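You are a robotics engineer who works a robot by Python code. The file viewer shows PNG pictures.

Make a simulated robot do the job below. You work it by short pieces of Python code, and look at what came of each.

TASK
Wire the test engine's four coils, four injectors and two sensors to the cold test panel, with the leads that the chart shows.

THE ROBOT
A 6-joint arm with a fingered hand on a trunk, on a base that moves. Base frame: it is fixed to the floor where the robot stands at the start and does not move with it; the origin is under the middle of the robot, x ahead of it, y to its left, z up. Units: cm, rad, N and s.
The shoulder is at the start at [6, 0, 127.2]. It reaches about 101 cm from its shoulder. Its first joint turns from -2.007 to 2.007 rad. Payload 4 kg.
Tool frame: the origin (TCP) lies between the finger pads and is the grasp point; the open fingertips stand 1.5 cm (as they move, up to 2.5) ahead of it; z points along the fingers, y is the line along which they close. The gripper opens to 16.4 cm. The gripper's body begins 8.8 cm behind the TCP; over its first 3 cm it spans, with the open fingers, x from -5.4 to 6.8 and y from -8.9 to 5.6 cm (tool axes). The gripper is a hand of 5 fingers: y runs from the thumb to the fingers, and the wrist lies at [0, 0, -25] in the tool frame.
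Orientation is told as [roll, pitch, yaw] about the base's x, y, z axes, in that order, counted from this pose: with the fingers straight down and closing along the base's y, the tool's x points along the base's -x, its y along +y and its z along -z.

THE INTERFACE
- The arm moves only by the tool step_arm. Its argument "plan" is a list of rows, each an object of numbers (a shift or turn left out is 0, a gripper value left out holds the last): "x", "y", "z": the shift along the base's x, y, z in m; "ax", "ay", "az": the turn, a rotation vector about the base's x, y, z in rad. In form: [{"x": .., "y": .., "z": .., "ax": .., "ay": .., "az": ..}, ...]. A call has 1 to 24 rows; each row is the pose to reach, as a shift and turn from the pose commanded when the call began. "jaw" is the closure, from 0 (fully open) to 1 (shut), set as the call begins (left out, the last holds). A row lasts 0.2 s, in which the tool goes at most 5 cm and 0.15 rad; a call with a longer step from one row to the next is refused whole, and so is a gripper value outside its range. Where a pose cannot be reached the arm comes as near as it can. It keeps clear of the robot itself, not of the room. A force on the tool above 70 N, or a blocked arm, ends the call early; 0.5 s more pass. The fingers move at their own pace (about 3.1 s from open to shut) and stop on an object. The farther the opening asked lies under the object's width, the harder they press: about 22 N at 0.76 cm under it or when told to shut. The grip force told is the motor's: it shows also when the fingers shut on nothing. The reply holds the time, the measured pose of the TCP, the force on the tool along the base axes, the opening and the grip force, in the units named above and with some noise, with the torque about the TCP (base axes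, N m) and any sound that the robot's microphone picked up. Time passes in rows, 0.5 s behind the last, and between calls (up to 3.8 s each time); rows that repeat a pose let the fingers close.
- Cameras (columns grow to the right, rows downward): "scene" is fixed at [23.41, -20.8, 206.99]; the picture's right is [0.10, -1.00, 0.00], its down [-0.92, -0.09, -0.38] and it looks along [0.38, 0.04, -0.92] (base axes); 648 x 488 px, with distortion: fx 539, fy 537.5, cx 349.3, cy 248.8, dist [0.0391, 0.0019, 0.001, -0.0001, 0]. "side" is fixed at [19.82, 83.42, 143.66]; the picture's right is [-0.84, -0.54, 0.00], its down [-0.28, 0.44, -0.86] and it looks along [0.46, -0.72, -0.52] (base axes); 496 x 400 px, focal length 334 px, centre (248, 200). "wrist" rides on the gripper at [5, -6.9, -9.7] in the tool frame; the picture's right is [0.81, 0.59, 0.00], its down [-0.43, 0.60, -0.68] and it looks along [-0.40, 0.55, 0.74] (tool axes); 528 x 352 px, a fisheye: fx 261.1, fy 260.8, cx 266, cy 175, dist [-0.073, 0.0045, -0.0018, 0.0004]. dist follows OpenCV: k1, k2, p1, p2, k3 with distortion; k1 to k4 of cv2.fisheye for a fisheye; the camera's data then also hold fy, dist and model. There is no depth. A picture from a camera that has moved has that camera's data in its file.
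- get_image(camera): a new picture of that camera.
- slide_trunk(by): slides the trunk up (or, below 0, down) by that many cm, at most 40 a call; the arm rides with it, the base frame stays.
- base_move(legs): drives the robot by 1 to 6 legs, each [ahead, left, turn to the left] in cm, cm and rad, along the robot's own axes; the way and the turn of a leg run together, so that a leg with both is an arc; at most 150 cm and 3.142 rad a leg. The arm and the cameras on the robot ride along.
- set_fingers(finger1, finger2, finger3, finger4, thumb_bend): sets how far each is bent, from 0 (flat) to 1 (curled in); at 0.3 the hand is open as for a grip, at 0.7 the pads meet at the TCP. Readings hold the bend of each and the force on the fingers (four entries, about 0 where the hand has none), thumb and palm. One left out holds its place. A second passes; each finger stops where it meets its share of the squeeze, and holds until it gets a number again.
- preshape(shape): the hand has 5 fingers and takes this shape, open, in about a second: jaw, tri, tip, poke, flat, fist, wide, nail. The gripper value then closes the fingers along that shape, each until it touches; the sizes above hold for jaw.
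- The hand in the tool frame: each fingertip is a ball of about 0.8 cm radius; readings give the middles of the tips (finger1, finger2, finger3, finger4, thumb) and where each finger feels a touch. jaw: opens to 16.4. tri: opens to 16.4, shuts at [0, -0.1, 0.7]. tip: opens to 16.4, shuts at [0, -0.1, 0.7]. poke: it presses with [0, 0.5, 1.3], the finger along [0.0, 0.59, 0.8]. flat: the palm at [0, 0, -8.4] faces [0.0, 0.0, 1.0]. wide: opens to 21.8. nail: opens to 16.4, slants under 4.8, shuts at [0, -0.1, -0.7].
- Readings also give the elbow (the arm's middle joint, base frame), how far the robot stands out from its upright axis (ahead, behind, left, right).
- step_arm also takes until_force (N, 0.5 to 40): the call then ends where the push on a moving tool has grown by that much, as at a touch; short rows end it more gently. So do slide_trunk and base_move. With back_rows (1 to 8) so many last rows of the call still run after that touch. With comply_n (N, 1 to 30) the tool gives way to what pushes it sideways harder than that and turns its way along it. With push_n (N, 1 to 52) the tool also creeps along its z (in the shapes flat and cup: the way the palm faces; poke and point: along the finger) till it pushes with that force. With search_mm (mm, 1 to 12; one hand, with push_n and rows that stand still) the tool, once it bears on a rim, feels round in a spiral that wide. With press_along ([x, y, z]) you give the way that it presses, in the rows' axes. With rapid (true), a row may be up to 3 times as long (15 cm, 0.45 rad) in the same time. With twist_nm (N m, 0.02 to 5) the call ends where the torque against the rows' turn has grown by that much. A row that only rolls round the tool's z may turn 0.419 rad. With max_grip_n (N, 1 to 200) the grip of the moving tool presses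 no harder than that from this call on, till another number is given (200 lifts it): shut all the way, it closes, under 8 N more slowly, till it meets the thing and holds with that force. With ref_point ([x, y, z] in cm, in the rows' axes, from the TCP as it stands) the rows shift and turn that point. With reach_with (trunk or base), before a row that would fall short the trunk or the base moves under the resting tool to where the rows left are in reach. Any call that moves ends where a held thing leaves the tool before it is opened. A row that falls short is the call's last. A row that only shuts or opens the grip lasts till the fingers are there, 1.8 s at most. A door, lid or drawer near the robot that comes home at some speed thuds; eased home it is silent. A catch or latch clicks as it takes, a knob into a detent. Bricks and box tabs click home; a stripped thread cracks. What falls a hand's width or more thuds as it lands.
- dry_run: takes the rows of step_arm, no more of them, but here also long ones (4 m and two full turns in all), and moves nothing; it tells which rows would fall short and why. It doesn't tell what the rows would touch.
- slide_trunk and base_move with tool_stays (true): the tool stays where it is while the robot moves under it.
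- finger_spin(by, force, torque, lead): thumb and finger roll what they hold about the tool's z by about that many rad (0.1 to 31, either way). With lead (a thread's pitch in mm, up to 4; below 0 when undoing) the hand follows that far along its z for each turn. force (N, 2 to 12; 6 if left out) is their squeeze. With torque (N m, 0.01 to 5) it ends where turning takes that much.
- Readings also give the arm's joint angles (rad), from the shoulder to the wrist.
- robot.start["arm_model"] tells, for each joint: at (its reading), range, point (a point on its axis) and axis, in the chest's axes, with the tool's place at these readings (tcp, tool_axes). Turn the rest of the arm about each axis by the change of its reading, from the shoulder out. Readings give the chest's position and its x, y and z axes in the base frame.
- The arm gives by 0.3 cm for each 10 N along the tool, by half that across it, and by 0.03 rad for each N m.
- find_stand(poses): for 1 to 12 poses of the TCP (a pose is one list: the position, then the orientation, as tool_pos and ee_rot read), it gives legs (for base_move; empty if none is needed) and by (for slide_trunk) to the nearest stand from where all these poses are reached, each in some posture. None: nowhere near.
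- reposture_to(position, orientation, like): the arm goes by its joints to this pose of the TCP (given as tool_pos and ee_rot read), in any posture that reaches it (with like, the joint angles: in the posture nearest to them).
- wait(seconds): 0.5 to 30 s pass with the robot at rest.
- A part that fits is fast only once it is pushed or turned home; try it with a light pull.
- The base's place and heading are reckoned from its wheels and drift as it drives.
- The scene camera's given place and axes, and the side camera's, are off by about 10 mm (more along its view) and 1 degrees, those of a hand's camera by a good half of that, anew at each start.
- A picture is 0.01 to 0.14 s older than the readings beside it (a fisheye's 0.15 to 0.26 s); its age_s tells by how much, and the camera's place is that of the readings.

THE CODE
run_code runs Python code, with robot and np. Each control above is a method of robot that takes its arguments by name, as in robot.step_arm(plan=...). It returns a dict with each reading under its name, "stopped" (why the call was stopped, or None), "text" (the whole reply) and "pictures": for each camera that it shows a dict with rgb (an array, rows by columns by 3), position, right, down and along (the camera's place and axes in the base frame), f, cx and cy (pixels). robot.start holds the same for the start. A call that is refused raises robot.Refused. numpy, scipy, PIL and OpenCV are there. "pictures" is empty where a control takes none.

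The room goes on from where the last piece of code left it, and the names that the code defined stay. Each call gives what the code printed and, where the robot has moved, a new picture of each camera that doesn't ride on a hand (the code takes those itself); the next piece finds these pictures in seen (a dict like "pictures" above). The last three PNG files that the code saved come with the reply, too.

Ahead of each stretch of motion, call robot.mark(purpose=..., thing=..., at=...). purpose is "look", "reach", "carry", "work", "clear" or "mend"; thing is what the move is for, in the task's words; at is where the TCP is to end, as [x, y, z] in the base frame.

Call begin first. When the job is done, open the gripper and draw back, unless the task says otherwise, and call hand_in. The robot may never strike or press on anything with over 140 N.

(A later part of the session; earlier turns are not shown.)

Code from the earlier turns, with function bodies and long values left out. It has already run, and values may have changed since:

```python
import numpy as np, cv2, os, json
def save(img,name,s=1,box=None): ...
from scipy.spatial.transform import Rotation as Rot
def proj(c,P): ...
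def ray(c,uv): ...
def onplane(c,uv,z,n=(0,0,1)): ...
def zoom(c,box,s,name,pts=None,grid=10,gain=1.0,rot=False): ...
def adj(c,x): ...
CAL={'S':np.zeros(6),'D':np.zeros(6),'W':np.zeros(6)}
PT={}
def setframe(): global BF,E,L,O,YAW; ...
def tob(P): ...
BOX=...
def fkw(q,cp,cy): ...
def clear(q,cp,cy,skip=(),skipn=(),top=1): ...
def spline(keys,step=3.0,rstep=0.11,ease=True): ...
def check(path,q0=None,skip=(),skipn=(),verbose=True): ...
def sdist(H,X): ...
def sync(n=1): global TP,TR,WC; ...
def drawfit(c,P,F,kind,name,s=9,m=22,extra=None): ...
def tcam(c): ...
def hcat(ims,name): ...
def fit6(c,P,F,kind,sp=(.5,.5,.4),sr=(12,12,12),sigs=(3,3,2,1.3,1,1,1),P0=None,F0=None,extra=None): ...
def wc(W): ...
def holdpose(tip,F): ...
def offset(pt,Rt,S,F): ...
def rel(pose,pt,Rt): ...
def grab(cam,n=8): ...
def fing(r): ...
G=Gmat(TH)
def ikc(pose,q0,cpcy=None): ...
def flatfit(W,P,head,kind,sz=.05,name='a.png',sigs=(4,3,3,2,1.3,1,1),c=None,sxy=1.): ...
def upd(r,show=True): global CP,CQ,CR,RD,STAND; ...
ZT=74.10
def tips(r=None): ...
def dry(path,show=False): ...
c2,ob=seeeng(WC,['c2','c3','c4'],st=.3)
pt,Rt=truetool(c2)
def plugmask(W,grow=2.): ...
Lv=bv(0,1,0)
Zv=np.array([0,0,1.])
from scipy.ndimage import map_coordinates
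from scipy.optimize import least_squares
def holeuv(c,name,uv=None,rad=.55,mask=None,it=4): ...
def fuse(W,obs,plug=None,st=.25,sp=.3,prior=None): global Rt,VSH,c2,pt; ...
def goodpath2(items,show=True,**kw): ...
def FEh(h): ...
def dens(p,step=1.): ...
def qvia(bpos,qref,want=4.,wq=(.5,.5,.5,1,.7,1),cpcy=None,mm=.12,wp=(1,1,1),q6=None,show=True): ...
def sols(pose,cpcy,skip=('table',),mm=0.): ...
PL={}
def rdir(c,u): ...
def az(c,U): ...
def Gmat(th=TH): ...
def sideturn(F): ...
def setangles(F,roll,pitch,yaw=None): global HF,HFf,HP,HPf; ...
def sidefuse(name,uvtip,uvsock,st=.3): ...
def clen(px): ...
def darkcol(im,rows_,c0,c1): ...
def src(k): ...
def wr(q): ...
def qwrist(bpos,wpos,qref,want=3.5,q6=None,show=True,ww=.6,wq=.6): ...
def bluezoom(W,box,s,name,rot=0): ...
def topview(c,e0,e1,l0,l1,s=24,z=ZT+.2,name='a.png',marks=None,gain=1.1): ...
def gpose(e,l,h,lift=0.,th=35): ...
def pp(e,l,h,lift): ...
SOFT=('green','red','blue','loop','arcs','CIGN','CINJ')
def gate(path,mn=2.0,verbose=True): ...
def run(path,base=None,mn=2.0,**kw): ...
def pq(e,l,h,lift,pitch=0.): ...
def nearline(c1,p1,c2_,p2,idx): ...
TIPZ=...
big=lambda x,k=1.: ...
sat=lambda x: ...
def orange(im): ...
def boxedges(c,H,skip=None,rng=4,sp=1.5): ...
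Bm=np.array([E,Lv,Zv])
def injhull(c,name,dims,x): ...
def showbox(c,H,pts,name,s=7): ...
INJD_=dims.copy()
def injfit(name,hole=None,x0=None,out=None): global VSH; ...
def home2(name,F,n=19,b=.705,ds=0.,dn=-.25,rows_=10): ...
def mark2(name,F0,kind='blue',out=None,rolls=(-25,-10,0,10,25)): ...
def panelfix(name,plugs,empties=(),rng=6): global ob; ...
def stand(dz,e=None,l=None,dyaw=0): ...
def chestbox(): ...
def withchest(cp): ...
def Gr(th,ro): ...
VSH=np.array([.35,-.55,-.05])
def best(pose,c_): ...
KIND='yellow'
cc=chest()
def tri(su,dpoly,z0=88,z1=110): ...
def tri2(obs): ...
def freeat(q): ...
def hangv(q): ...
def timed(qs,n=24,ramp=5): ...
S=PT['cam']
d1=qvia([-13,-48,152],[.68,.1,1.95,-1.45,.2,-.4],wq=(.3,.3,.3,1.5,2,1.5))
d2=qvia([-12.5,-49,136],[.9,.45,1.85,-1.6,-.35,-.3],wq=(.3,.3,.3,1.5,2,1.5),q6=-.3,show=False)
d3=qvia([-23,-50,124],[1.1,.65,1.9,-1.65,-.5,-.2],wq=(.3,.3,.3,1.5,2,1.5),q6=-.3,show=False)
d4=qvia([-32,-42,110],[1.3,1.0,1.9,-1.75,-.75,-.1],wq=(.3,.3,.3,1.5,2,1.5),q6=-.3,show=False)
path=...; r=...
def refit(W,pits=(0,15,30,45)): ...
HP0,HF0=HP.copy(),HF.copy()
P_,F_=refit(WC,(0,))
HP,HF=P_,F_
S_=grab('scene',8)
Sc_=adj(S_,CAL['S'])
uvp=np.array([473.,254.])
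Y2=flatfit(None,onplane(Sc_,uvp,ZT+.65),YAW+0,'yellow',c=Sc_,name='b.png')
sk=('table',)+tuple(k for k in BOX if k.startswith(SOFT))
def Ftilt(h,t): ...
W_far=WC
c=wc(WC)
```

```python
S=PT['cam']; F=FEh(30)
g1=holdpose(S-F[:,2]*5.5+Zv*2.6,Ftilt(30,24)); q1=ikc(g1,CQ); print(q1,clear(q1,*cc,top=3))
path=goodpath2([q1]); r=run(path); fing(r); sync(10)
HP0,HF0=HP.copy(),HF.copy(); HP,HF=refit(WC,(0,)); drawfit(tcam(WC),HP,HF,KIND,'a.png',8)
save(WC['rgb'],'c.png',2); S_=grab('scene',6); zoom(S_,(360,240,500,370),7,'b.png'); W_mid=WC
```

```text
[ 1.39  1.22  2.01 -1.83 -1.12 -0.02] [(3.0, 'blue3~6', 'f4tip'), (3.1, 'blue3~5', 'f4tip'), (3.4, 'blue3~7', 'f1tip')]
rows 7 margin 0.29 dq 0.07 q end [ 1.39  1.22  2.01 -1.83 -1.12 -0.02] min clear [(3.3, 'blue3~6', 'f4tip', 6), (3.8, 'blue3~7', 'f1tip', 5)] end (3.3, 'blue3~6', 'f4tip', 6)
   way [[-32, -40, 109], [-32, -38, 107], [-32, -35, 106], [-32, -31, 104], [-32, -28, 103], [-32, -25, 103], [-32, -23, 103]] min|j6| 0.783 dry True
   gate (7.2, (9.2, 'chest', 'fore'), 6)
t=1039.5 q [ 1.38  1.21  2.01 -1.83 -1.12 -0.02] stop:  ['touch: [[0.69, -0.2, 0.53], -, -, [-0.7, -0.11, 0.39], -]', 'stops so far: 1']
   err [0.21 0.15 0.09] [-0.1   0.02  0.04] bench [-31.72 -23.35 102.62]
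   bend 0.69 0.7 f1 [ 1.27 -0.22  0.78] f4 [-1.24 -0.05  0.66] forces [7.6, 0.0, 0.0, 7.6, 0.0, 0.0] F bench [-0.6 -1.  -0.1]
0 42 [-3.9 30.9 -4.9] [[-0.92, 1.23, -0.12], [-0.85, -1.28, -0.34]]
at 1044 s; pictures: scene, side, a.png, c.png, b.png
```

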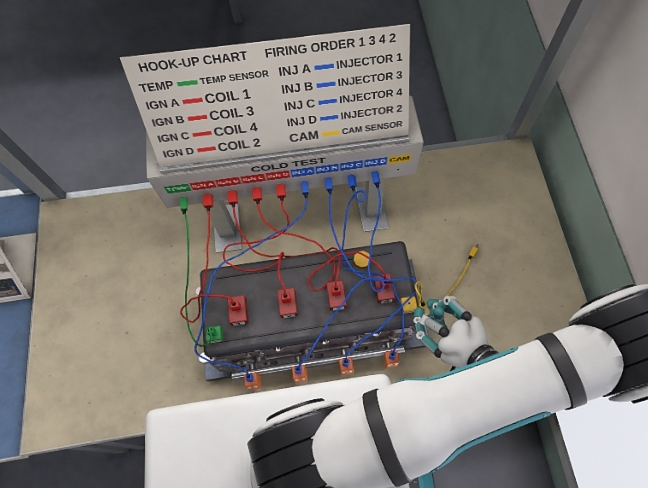

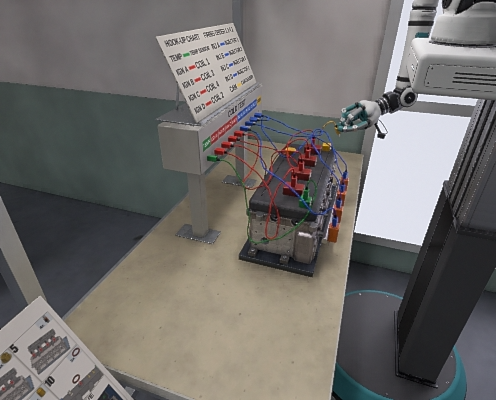

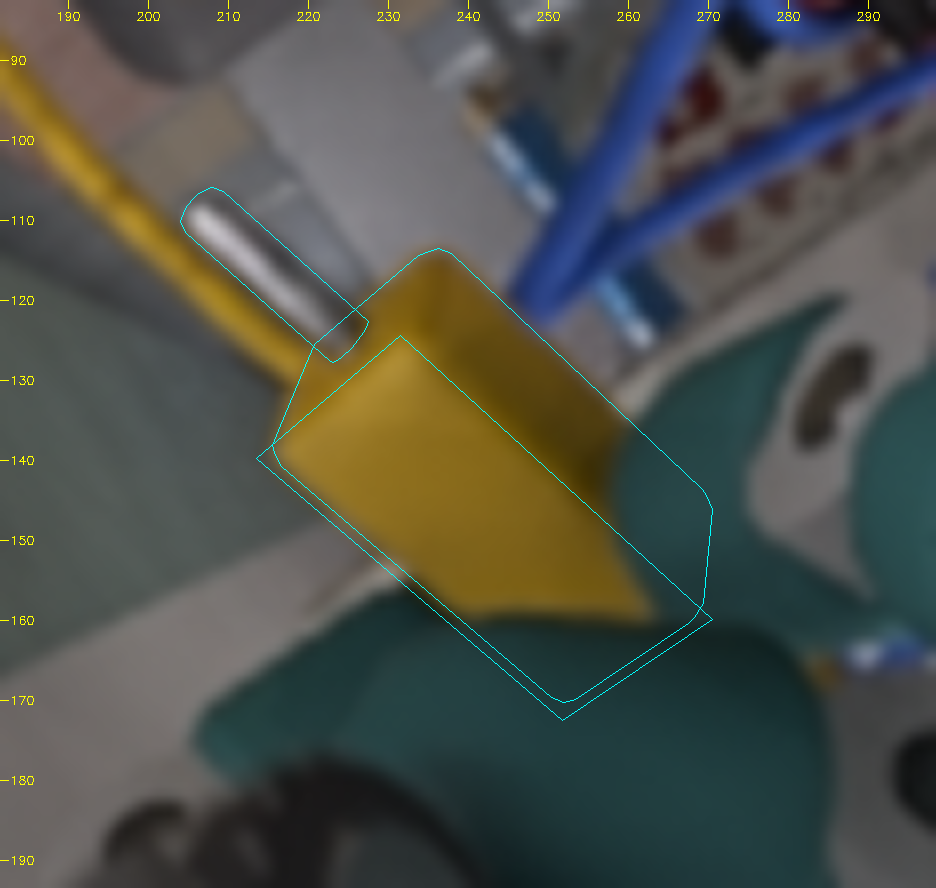

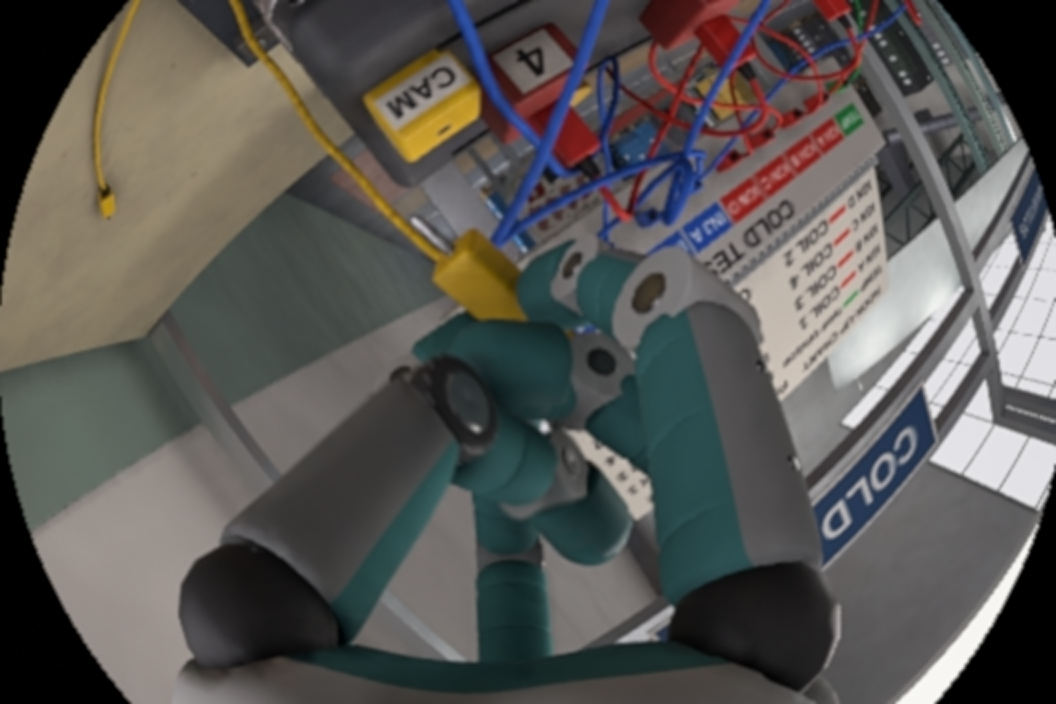

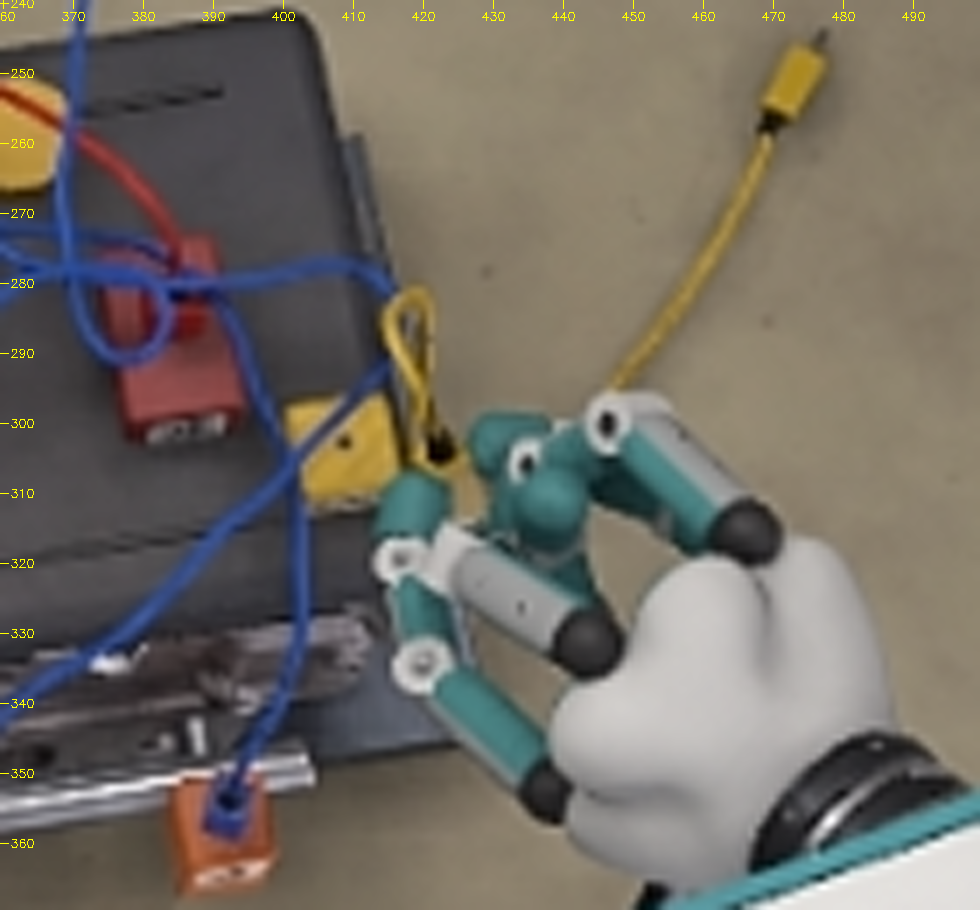

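```python
HP,HF=HP0,HF0
def yedges(c,H,rng=4,sp=1.5,mask=None):
    im=c['f32']; H=np.array(H); out=[]
    per=np.r_[H,H[:1]]; d=np.linalg.norm(np.diff(per,axis=0),axis=1); s=np.r_[0,np.cumsum(d)]; cen=H.mean(0)
    for u in np.arange(0,s[-1],sp):
        i=np.searchsorted(s,u,'right')-1
        if d[i]<5: continue
        f=(u-s[i])/d[i]
        if min(f,1-f)*d[i]<1.5: continue
        p=per[i]+(per[i+1]-per[i])*f; t=(per[i+1]-per[i])/d[i]; n=np.array([t[1],-t[0]]); n*=np.sign(n@(p-cen))
        k=np.arange(-rng-1.5,rng+1.51,.25); X=p+np.outer(k,n)
        if X.min()<1 or (mask is not None and mask[np.round(X[:,1]).astype(int),np.round(X[:,0]).astype(int)].any()): continue
        col=np.array([map_coordinates(im[...,j],[X[:,1],X[:,0]],order=1) for j in range(3)]).T
        ch=(col[:,0]+col[:,1])/2-col[:,2]; j0=ch.argmax(); co=col[-5:].mean(0); ci=col[j0]
        if ci[1]<ci[2]*1.8 or ci[0]>ci[1]*1.5 or co[1]>co[2]*1.35 or co[2]>co[0]*1.4: continue
        w=(ch-ch[-5:].mean())/(ch[j0]-ch[-5:].mean()); j=np.where((w[:-1]>=.5)&(w[1:]<.5))[0]; j=j[j>=j0]
        if len(j)!=1: continue
        j=j[0]; out.append(p+n*(k[j]+.25*(w[j]-.5)/(w[j]-w[j+1])))
    return np.array(out)
CAMD=np.array([3.0,3.0,2.6,.25,0.]); views=[wc(W_far),wc(W_mid)]
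holes=[holeuv(views[0],'cam',np.array([446,34.7]),rad=.3),np.array([222.3,65.3])]; print(holes)
zoom(W_mid,(205,50,240,80),22,'b.png',grid=5)
x=np.r_[0,0,0,0,0,0,CAMD[:4]]
for it in range(5):
    es=[yedges(c,injhull(c,'cam',np.r_[x[6:],0],x[3*i:3*i+3])[0],rng=4 if it<2 else 2.5) for i,c in enumerate(views)]
    def res(y):
        r=[(y[:3]-y[3:6])/.15,y[:3]/.6,(y[6:]-CAMD[:4])/[.1,.1,.4,.1]]
        for i,c in enumerate(views):
            H,c_=injhull(c,'cam',np.r_[y[6:],0],y[3*i:3*i+3]); r+=[sdist(H,es[i])/.5,(proj(c_,PT['cam'])[0]-holes[i])/.4]
        return np.concatenate(r)
    o=least_squares(res,x,loss='soft_l1',x_scale=.1); x=o.x
print(x.round(2),np.sqrt(np.diag(np.linalg.inv(o.jac.T@o.jac))).round(2))
hcat([showbox(c,injhull(c,'cam',np.r_[x[6:],0],x[3*i:3*i+3])[0],es[i],'',s=9) for i,c in enumerate(views)],'a.png')
print([proj(injhull(c,'cam',np.r_[x[6:],0],x[3*i:3*i+3])[1],PT['cam']) for i,c in enumerate(views)])
```

```text
[array([446.17,  34.51]), array([222.3,  65.3])]
[ 0.17  0.11 -0.07  0.31  0.12 -0.09  2.81  3.17  2.44  0.33] [0.12 0.14 0.11 0.19 0.04 0.05 0.09 0.06 0.07 0.1 ]
[array([[446.06,  35.17]]), array([[221.92,  64.75]])]
at 1044 s; pictures: b.png, a.png
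```

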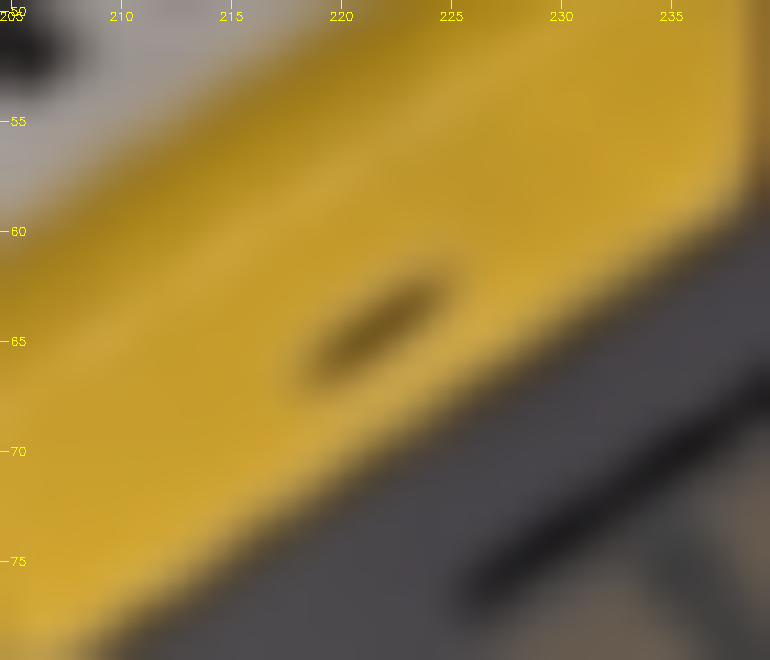

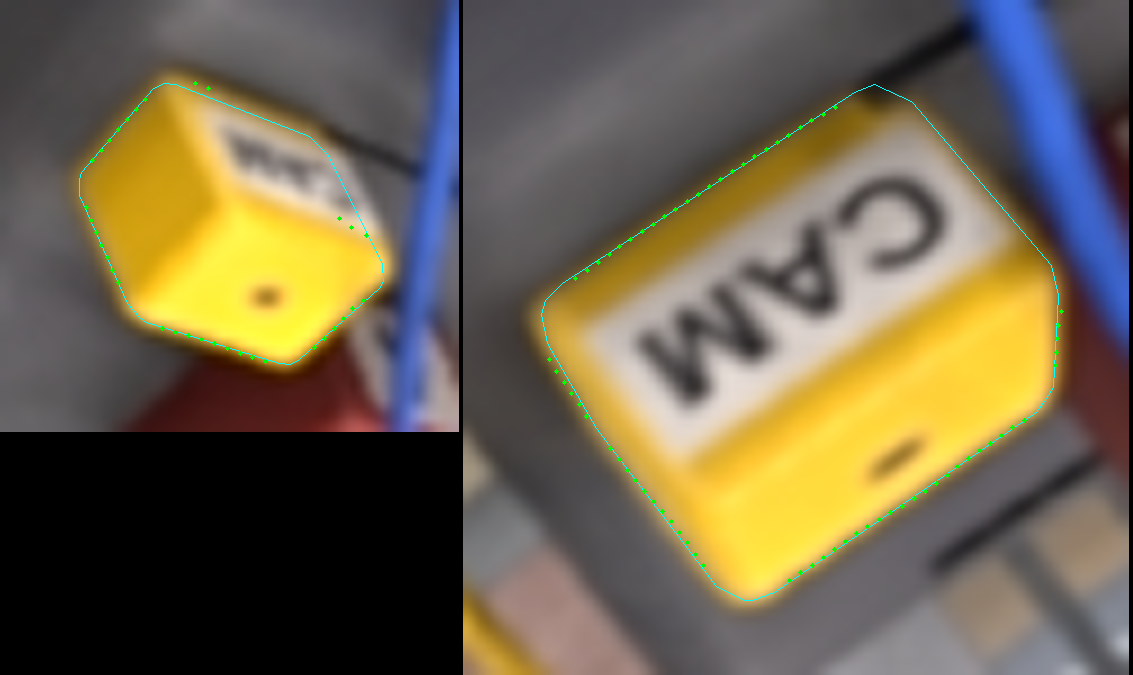

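```python
CAMD=np.array([3.05,3.05,2.45,.3,0.]); holes[1]=np.array([221.6,64.5])
def camfit(W,hole=None,x0=None,out=None,st=.3):
    global VSH
    c=wc(W); x=np.array(VSH if x0 is None else x0,float); pr=x.copy(); m=plugmask(W)
    for it in range(4):
        e=yedges(c,injhull(c,'cam',CAMD,x)[0],rng=4 if it<2 else 2.5,mask=m)
        def res(y):
            H,cc_=injhull(c,'cam',CAMD,y); r=[sdist(H,e)/.5,(y-pr)/st]
            if hole is not None: r.append((proj(cc_,PT['cam'])[0]-hole)/.25)
            return np.concatenate(r)
        x=least_squares(res,x,loss='soft_l1',x_scale=.1).x
    VSH=x; fuse(W,{},st=.1)
    if out: hcat([showbox(c,injhull(c,'cam',CAMD,x)[0],e,'',s=9)],out)
camfit(W_mid,holes[1],[.25,.1,-.08]); offset(pt,Rt,S,F)
D_=grab('side',16); Dc_=adj(D_,CAL['D']); S_=grab('scene',12); Sc_=adj(S_,CAL['S'])
Pw,Fw=pt+Rt@HP,Rt@HF
pts=np.array([Pw+Fw[:,0]*2.72,Pw+Fw[:,0]*1.3,Pw-Fw[:,0]*1.3,Pw-Fw[:,0]*2.3,S])
print(proj(Dc_,pts).round(1),proj(Sc_,pts).round(1))
zoom(D_,(318,115,358,155),25,'a.png',pts=proj(Dc_,pts),grid=5,gain=1.2); zoom(S_,(400,285,440,325),25,'b.png',pts=proj(Sc_,pts),grid=5)
```

```text
fused view shift [-0.3   0.14  0.11] sd [0.1 0.1 0.1] res []
tip from socket (along,side,down) [-2.8   0.24 -5.43] angles [-0.1 24.1 -0.1]
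[[341.5 135.7]
 [340.5 132.4]
 [338.8 126.4]
 [338.1 124. ]
 [326.4 143.4]] [[426.8 319.3]
 [425.7 315.5]
 [423.7 308.2]
 [422.9 305.3]
 [408.7 302.9]]
at 1044 s; pictures: a.png, b.png
```

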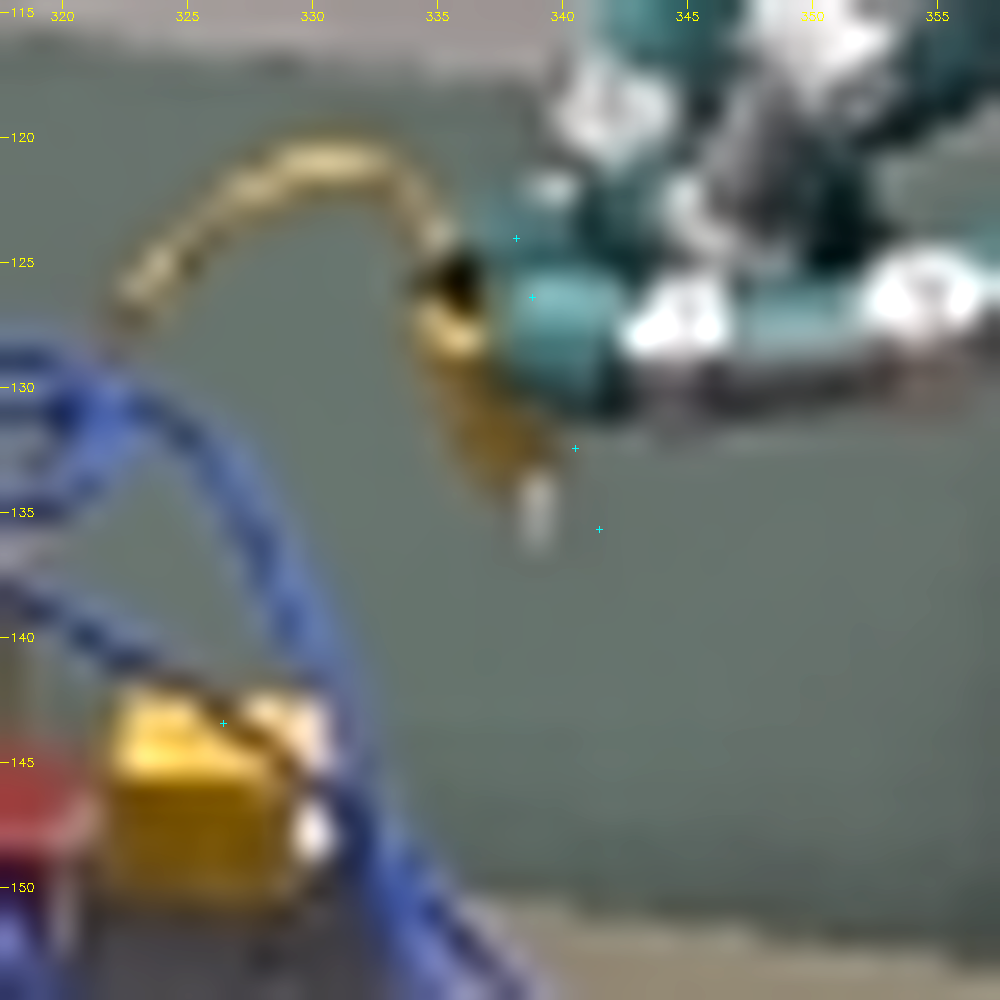

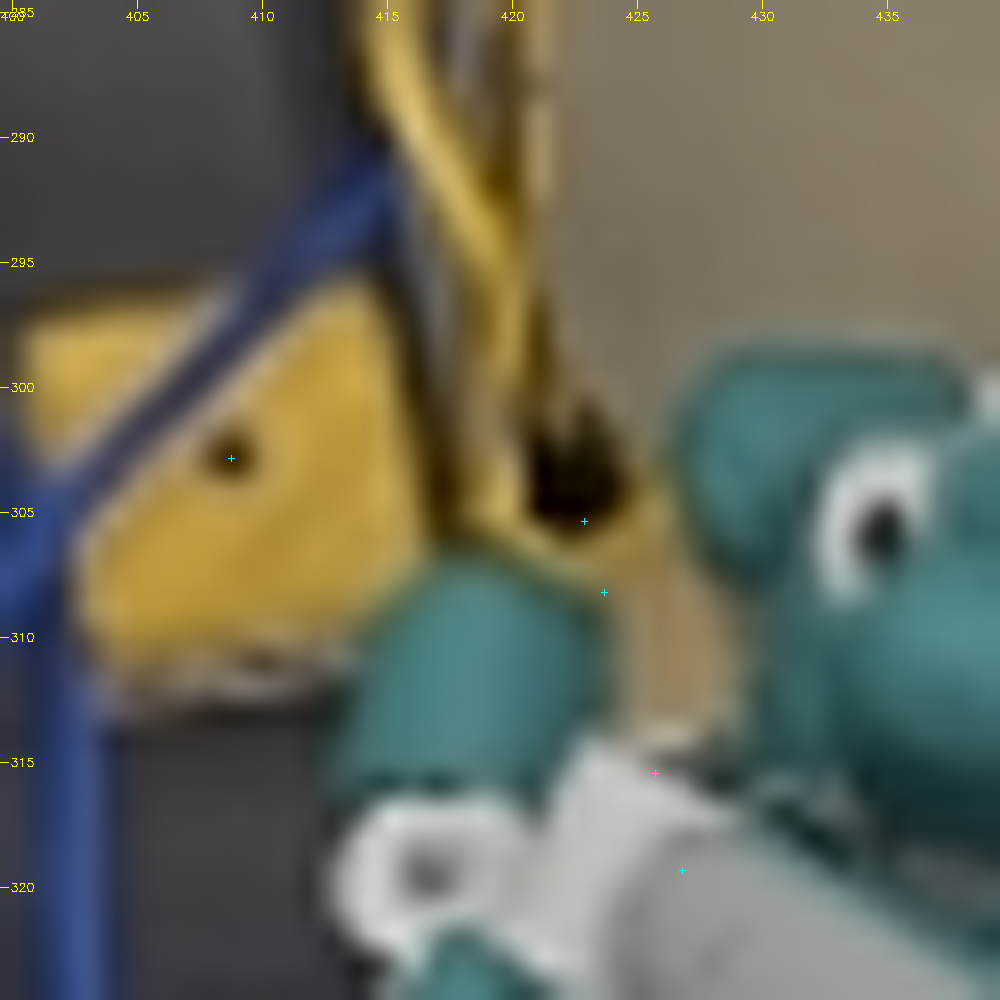

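```python
def darkc(c,u,r=3.5):
    im=c['f32'].mean(2); u=np.array(u,float)
    for _ in range(3):
        yy,xx=np.mgrid[int(u[1])-6:int(u[1])+8,int(u[0])-6:int(u[0])+8]; d=np.hypot(xx-u[0],yy-u[1]); v=im[yy,xx]; lo=v[d<r].min()
        w=np.clip(1-(v-lo)/35.,0,None)*(d<r); u=np.array([(xx*w).sum(),(yy*w).sum()])/w.sum()
    return u
ub=darkc(S_,(422.5,303.5)); ud=darkc(D_,(335.7,125.3),2.2); print(ub,ud)
boot=HP-HF[:,0]*1.75
fuse(WC,{'cam':holes[1]},plug=[(Sc_,boot,ub),(Dc_,boot,ud)],st=.8,sp=.3,prior=[.2,.1,-.08]); offset(pt,Rt,S,F)
x=VSH.copy(); c=wc(WC); d=CAMD[:4].copy()
for it in range(4):
    e=yedges(c,injhull(c,'cam',np.r_[d,0],x)[0],rng=4 if it<2 else 2.5,mask=plugmask(WC))
    d=least_squares(lambda y:np.r_[sdist(injhull(c,'cam',np.r_[y,0],x)[0],e)/.5,(y-[2.9,3.1,2.4,.28])/[.15,.15,.4,.1]],d,loss='soft_l1',x_scale=.1).x
print(d); hcat([showbox(c,injhull(c,'cam',np.r_[d,0],x)[0],e,'',s=9)],'a.png')
```

```text
[422.22 303.85] [335.91 125.7 ]
   fused view shift [ 0.48  0.15 -0.12] sd [0.05 0.02 0.03] res [-0.1  0.2  0.4 -1.   1.2 -0. ]
tip from socket (along,side,down) [-2.57 -0.14 -4.75] angles [-0.1 24.1 -0.1]
[2.71 3.12 2.37 0.23]
at 1044 s; pictures: a.png
```

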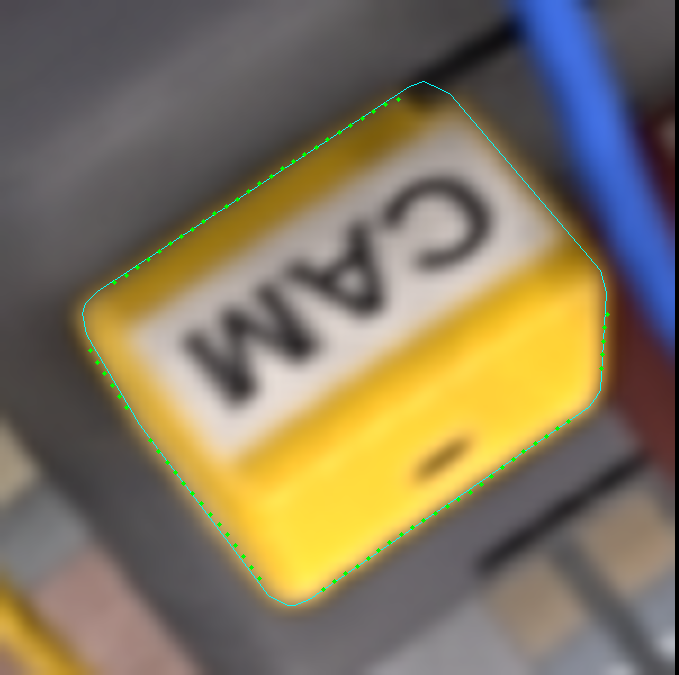

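```python
CAMD=np.r_[d,0]; FT=Ftilt(30,13.5)
ga=rel(holdpose(S-F[:,2]*3.2+Zv*1.1,Ftilt(30,18)),pt,Rt); gb=rel(holdpose(S-FT[:,0]*.75,FT),pt,Rt)
path=spline([(TP,TR),ga,gb],.9,.04)+[gb]; check(path); print(dry(path))
r=run(path); fing(r); sync(10)
D_=grab('side',16); Dc_=adj(D_,CAL['D']); S_=grab('scene',12); Sc_=adj(S_,CAL['S'])
P_,F_=refit(WC,(0,)); drawfit(tcam(WC),P_,F_,KIND,'c.png',8)
fuse(WC,{},st=.1); offset(pt,Rt,S,F)
def fixedviews():
    Pw,Fw=pt+Rt@HP,Rt@HF
    pts=np.array([Pw+Fw[:,0]*2.72,Pw+Fw[:,0]*1.3,Pw-Fw[:,0]*1.3,Pw-Fw[:,0]*1.75,S])
    hcat([zoom(D_,(310,118,345,153),20,None,pts=proj(Dc_,pts),grid=5,gain=1.2),zoom(S_,(390,275,425,310),20,None,pts=proj(Sc_,pts),grid=5)],'a.png')
fixedviews(); save(WC['rgb'],'b.png',2)
```

```text
rows 9 margin 0.11 dq 0.04 q end [ 1.31  1.39  1.88 -1.76 -1.3  -0.05] min clear [(-0.8, 'blue3~5', 'f4tip', 6), (-0.8, 'blue3~5', 'f4tip', 7)] end (-0.8, 'blue3~5', 'f4tip', 8)
True
   gate (4.0, (6.0, 'Pi4', 'cam'), 7)
t=1045.6 q [ 1.32  1.39  1.89 -1.76 -1.3  -0.05] stop:  ['touch: [[0.68, -0.14, 0.5], -, -, [-0.67, -0.05, 0.58], -]', 'stops so far: 1']
   err [-0.14 -0.01 -0.13] [ 0.34  0.02 -0.28] bench [-28.27 -21.08 100.69]
   bend 0.69 0.7 f1 [ 1.3  -0.11  0.71] f4 [-1.24 -0.05  0.66] forces [7.6, 0.0, 0.0, 7.5, 0.0, 0.0] F bench [-0.1 -0.2 -0.7]
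0 51 [-4.7 33.7 -3.7] [[-1.07, 1.23, -0.16], [-0.92, -1.3, -0.35]]
   fused view shift [ 0.48  0.15 -0.12] sd [0.1 0.1 0.1] res []
tip from socket (along,side,down) [-0.6   0.11  0.08] angles [ 0.2 13.3  0.3]
at 1046 s; pictures: scene, side, c.png, a.png, b.png
```

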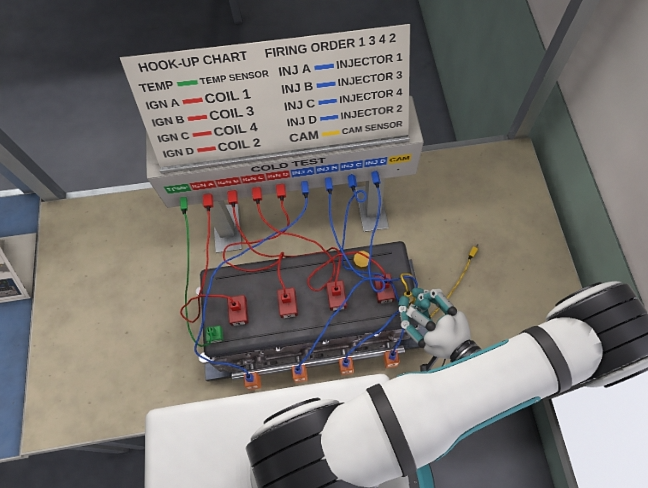

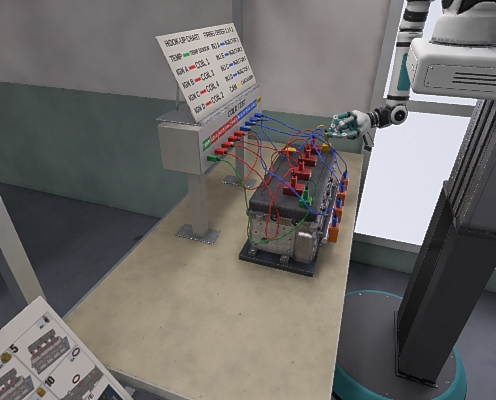

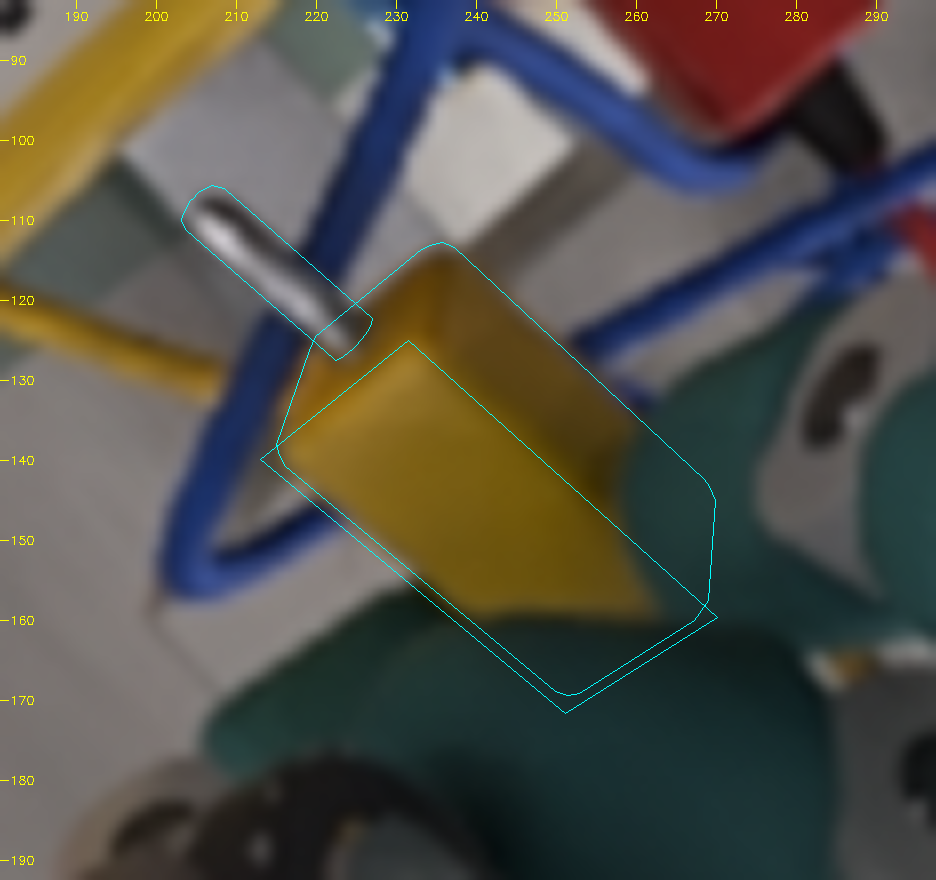

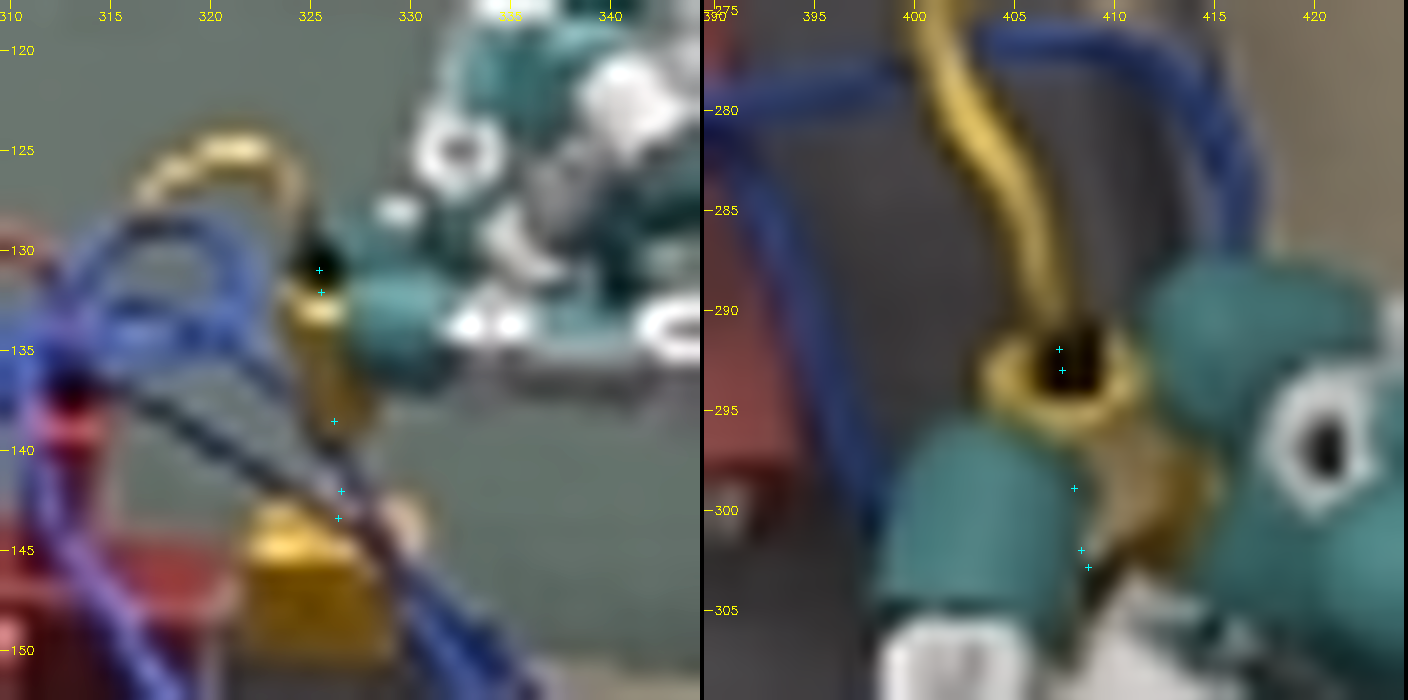

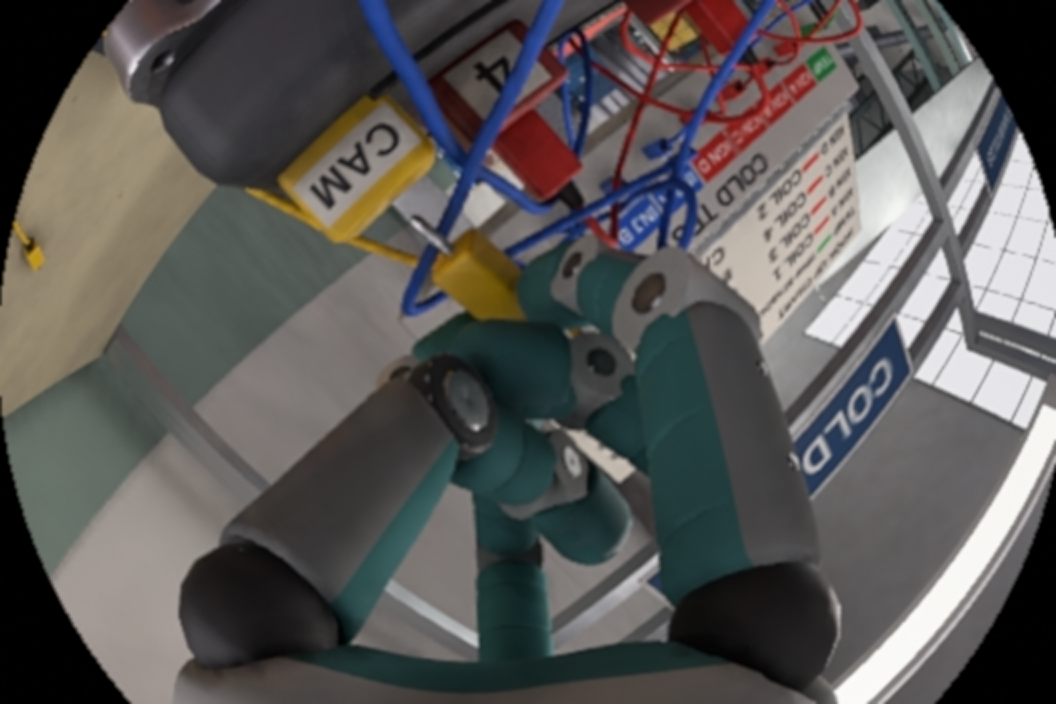

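```python
def tri3(c,us,c_b,poly,r0=8,r1=18):
    dp=dens(np.array(poly,float),.1); out=[]
    for u in us:
        d=np.squeeze(ray(c,np.array(u,float))); d/=np.linalg.norm(d); P=np.array(c['position'])+np.outer(np.arange(r0,r1,.03),d); U=proj(c_b,P)
        e=np.linalg.norm(U[:,None]-dp[None],axis=2).min(1); i=e.argmin(); out.append(P[i])
        Pw,Fw=pt+Rt@HP,Rt@HF
        print(u,tob(P[i]).round(1),'in plug frame',((P[i]-Pw)@Fw).round(2),'from socket',((P[i]-S)@F).round(2),'res %.1f'%e[i],U[i].round(1))
    return np.array(out)
zoom(D_,(314,126,340,156),34,'a.png',grid=2,gain=1.5)
_=tri3(c2,[(245,65),(236,85),(228,100),(222,112),(216,124),(210,136),(205,148)],Dc_,[(316,131),(318.5,133),(321,135),(324,138.2),(326.3,141),(329,145),(333,151),(336,158)])
zoom(WC,(185,75,255,165),11,'b.png',gain=1.6)
```

```text
(245, 65) [-29.2 -18.3  96.4] in plug frame [3.05 2.99 0.04] from socket [-0.28  3.1   0.06] res 0.0 [329.6 145.9]
(236, 85) [-28.5 -19.1  96.8] in plug frame [2.58 1.95 0.14] from socket [-0.71  2.06  0.26] res 0.0 [328.2 143.8]
(228, 100) [-28.  -19.8  97.1] in plug frame [2.26 1.07 0.2 ] from socket [-1.01  1.18  0.39] res 0.0 [327.  142.1]
(222, 112) [-27.5 -20.4  97.4] in plug frame [1.97 0.33 0.25] from socket [-1.27  0.44  0.5 ] res 0.0 [326.1 140.8]
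(216, 124) [-26.9 -21.   97.7] in plug frame [ 1.65 -0.51  0.38] from socket [-1.55 -0.4   0.69] res 0.0 [324.8 139.2]
(210, 136) [-26.3 -21.7  98. ] in plug frame [ 1.31 -1.43  0.51] from socket [-1.85 -1.33  0.89] res 0.0 [323.5 137.6]
(205, 148) [-25.4 -22.4  98.4] in plug frame [ 0.85 -2.51  0.79] from socket [-2.23 -2.42  1.26] res 0.0 [321.6 135.7]
at 1046 s; pictures: a.png, b.png
```

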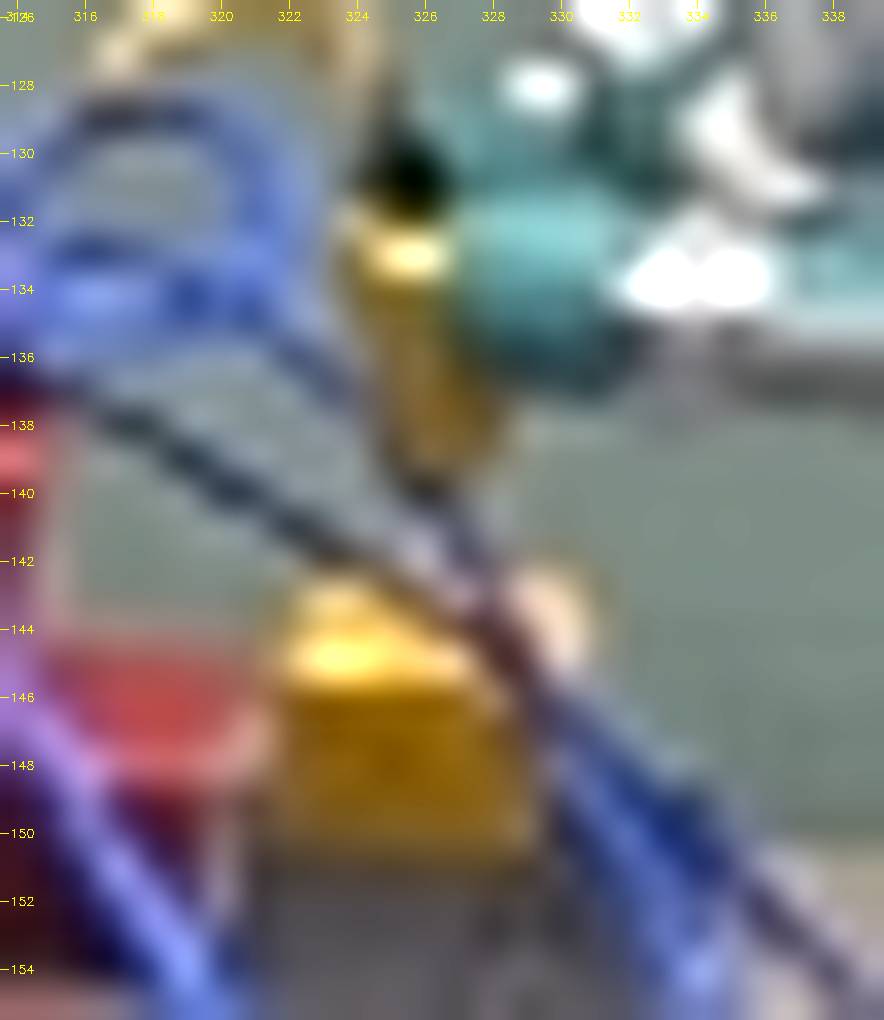

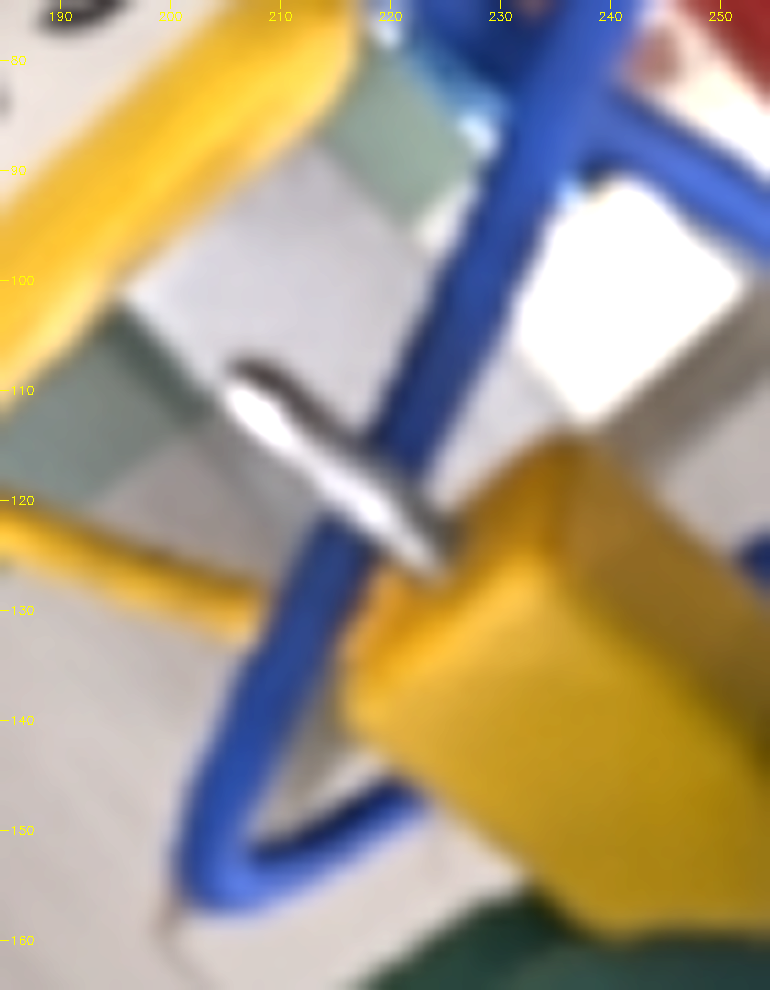

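```python
camfit(WC,None,VSH,out='a.png',st=.15); o,a=offset(pt,Rt,S,F)
ub=darkc(S_,(407.7,292.5)); ud=darkc(D_,(325.5,130.7),2.2); boot=HP-HF[:,0]*1.75
print(ub,proj(Sc_,pt+Rt@boot),ud,proj(Dc_,pt+Rt@boot))
c0=tips().mean(0); print('pinch from socket',((pt+Rt@c0-S)@F).round(2),'tip to pinch',np.linalg.norm(HP+HF[:,0]*2.72-c0))
zoom(WC,(180,85,240,135),14,'b.png',pts=np.vstack([proj(c2,S),proj(tcam(WC),HP+HF[:,0]*2.72)]),gain=1.5)
```

```text
fused view shift [-0.25 -0.04  0.09] sd [0.1 0.1 0.1] res []
tip from socket (along,side,down) [-0.81  0.31 -0.65] angles [ 0.2 13.3  0.3]
[408.   292.69] [[409.02 294.86]] [325.53 130.76] [[327.62 130.54]]
pinch from socket [-4.42  0.29 -0.12] tip to pinch 3.647421953528414
at 1046 s; pictures: a.png, b.png
```

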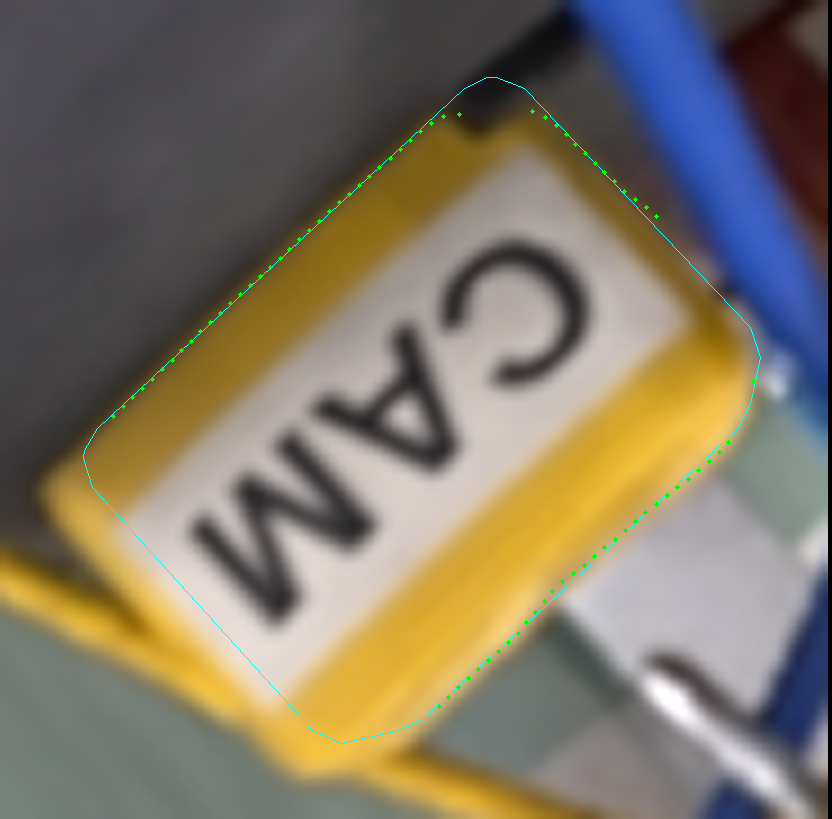

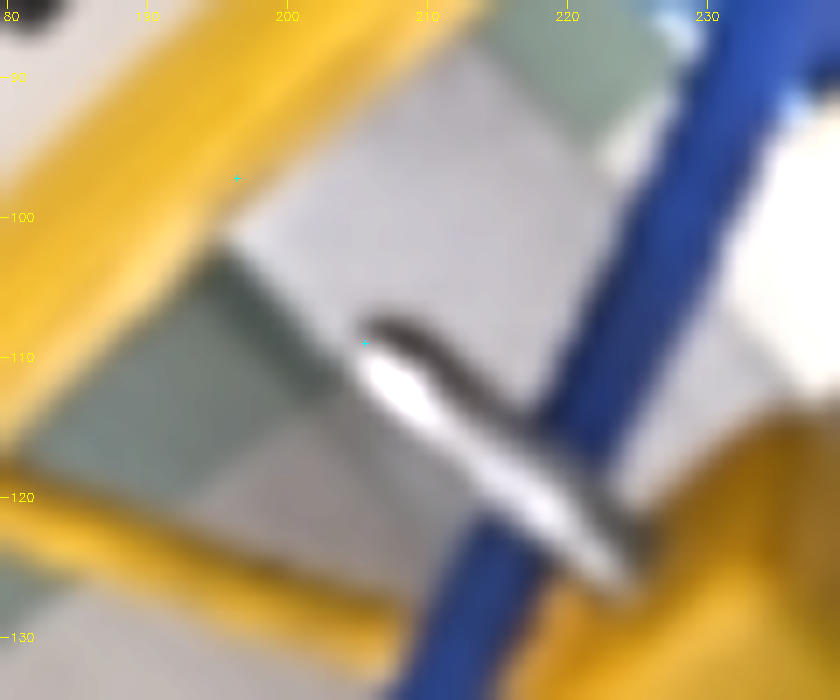

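```python
VMID=np.array([.48,.15,-.12])
gl,gz=np.meshgrid(np.linspace(-1.42,1.42,70),np.linspace(-2.0,-.25,44))
FACE=S+np.outer(np.ones(gl.size),-E*CAMD[0]/2)+np.outer(gl.ravel(),Lv)+np.outer(gz.ravel(),Zv)
def facepatch(W,x,blur):
    c=wc(W); c_=dict(c,position=np.array(c['position'])+np.array(x)@Bm); U=proj(c_,FACE)
    im=cv2.GaussianBlur(c['f32'][...,2].astype(np.float32),(0,0),blur); v=map_coordinates(im,[U[:,1],U[:,0]],order=1); return (v-v.mean())/v.std()
def labelfit(W,x0,st=.4):
    global VSH
    x=np.array(x0,float)
    for b in (2.5,1.2,.6):
        ref=facepatch(W_mid,VMID,b*.7)
        o=least_squares(lambda y:np.r_[(facepatch(W,y,b)-ref)*.5,(y-x0)/st],x,diff_step=None,x_scale=.05); x=o.x
    print('   label shift',x.round(2),'rms',np.sqrt(np.mean((o.fun[:-3]*2)**2)).round(2)); VSH=x; fuse(W,{},st=.1); return x
x=labelfit(WC,VMID); offset(pt,Rt,S,F)
print(ub,proj(Sc_,pt+Rt@boot),ud,proj(Dc_,pt+Rt@boot))
hcat([np.repeat(np.clip(128+50*cv2.resize(facepatch(W,v,.5).reshape(gl.shape),None,fx=7,fy=7),0,255).astype(np.uint8)[...,None],3,2) for W,v in ((W_mid,VMID),(WC,x))],'a.png')
```

```text
label shift [ 0.43  0.12 -0.08] rms 0.18
   fused view shift [ 0.43  0.12 -0.08] sd [0.1 0.1 0.1] res []
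tip from socket (along,side,down) [-0.64  0.11  0.03] angles [ 0.2 13.3  0.3]
[408.   292.69] [[407.51 292.08]] [325.53 130.76] [[325.6 130.9]]
at 1046 s; pictures: a.png
```

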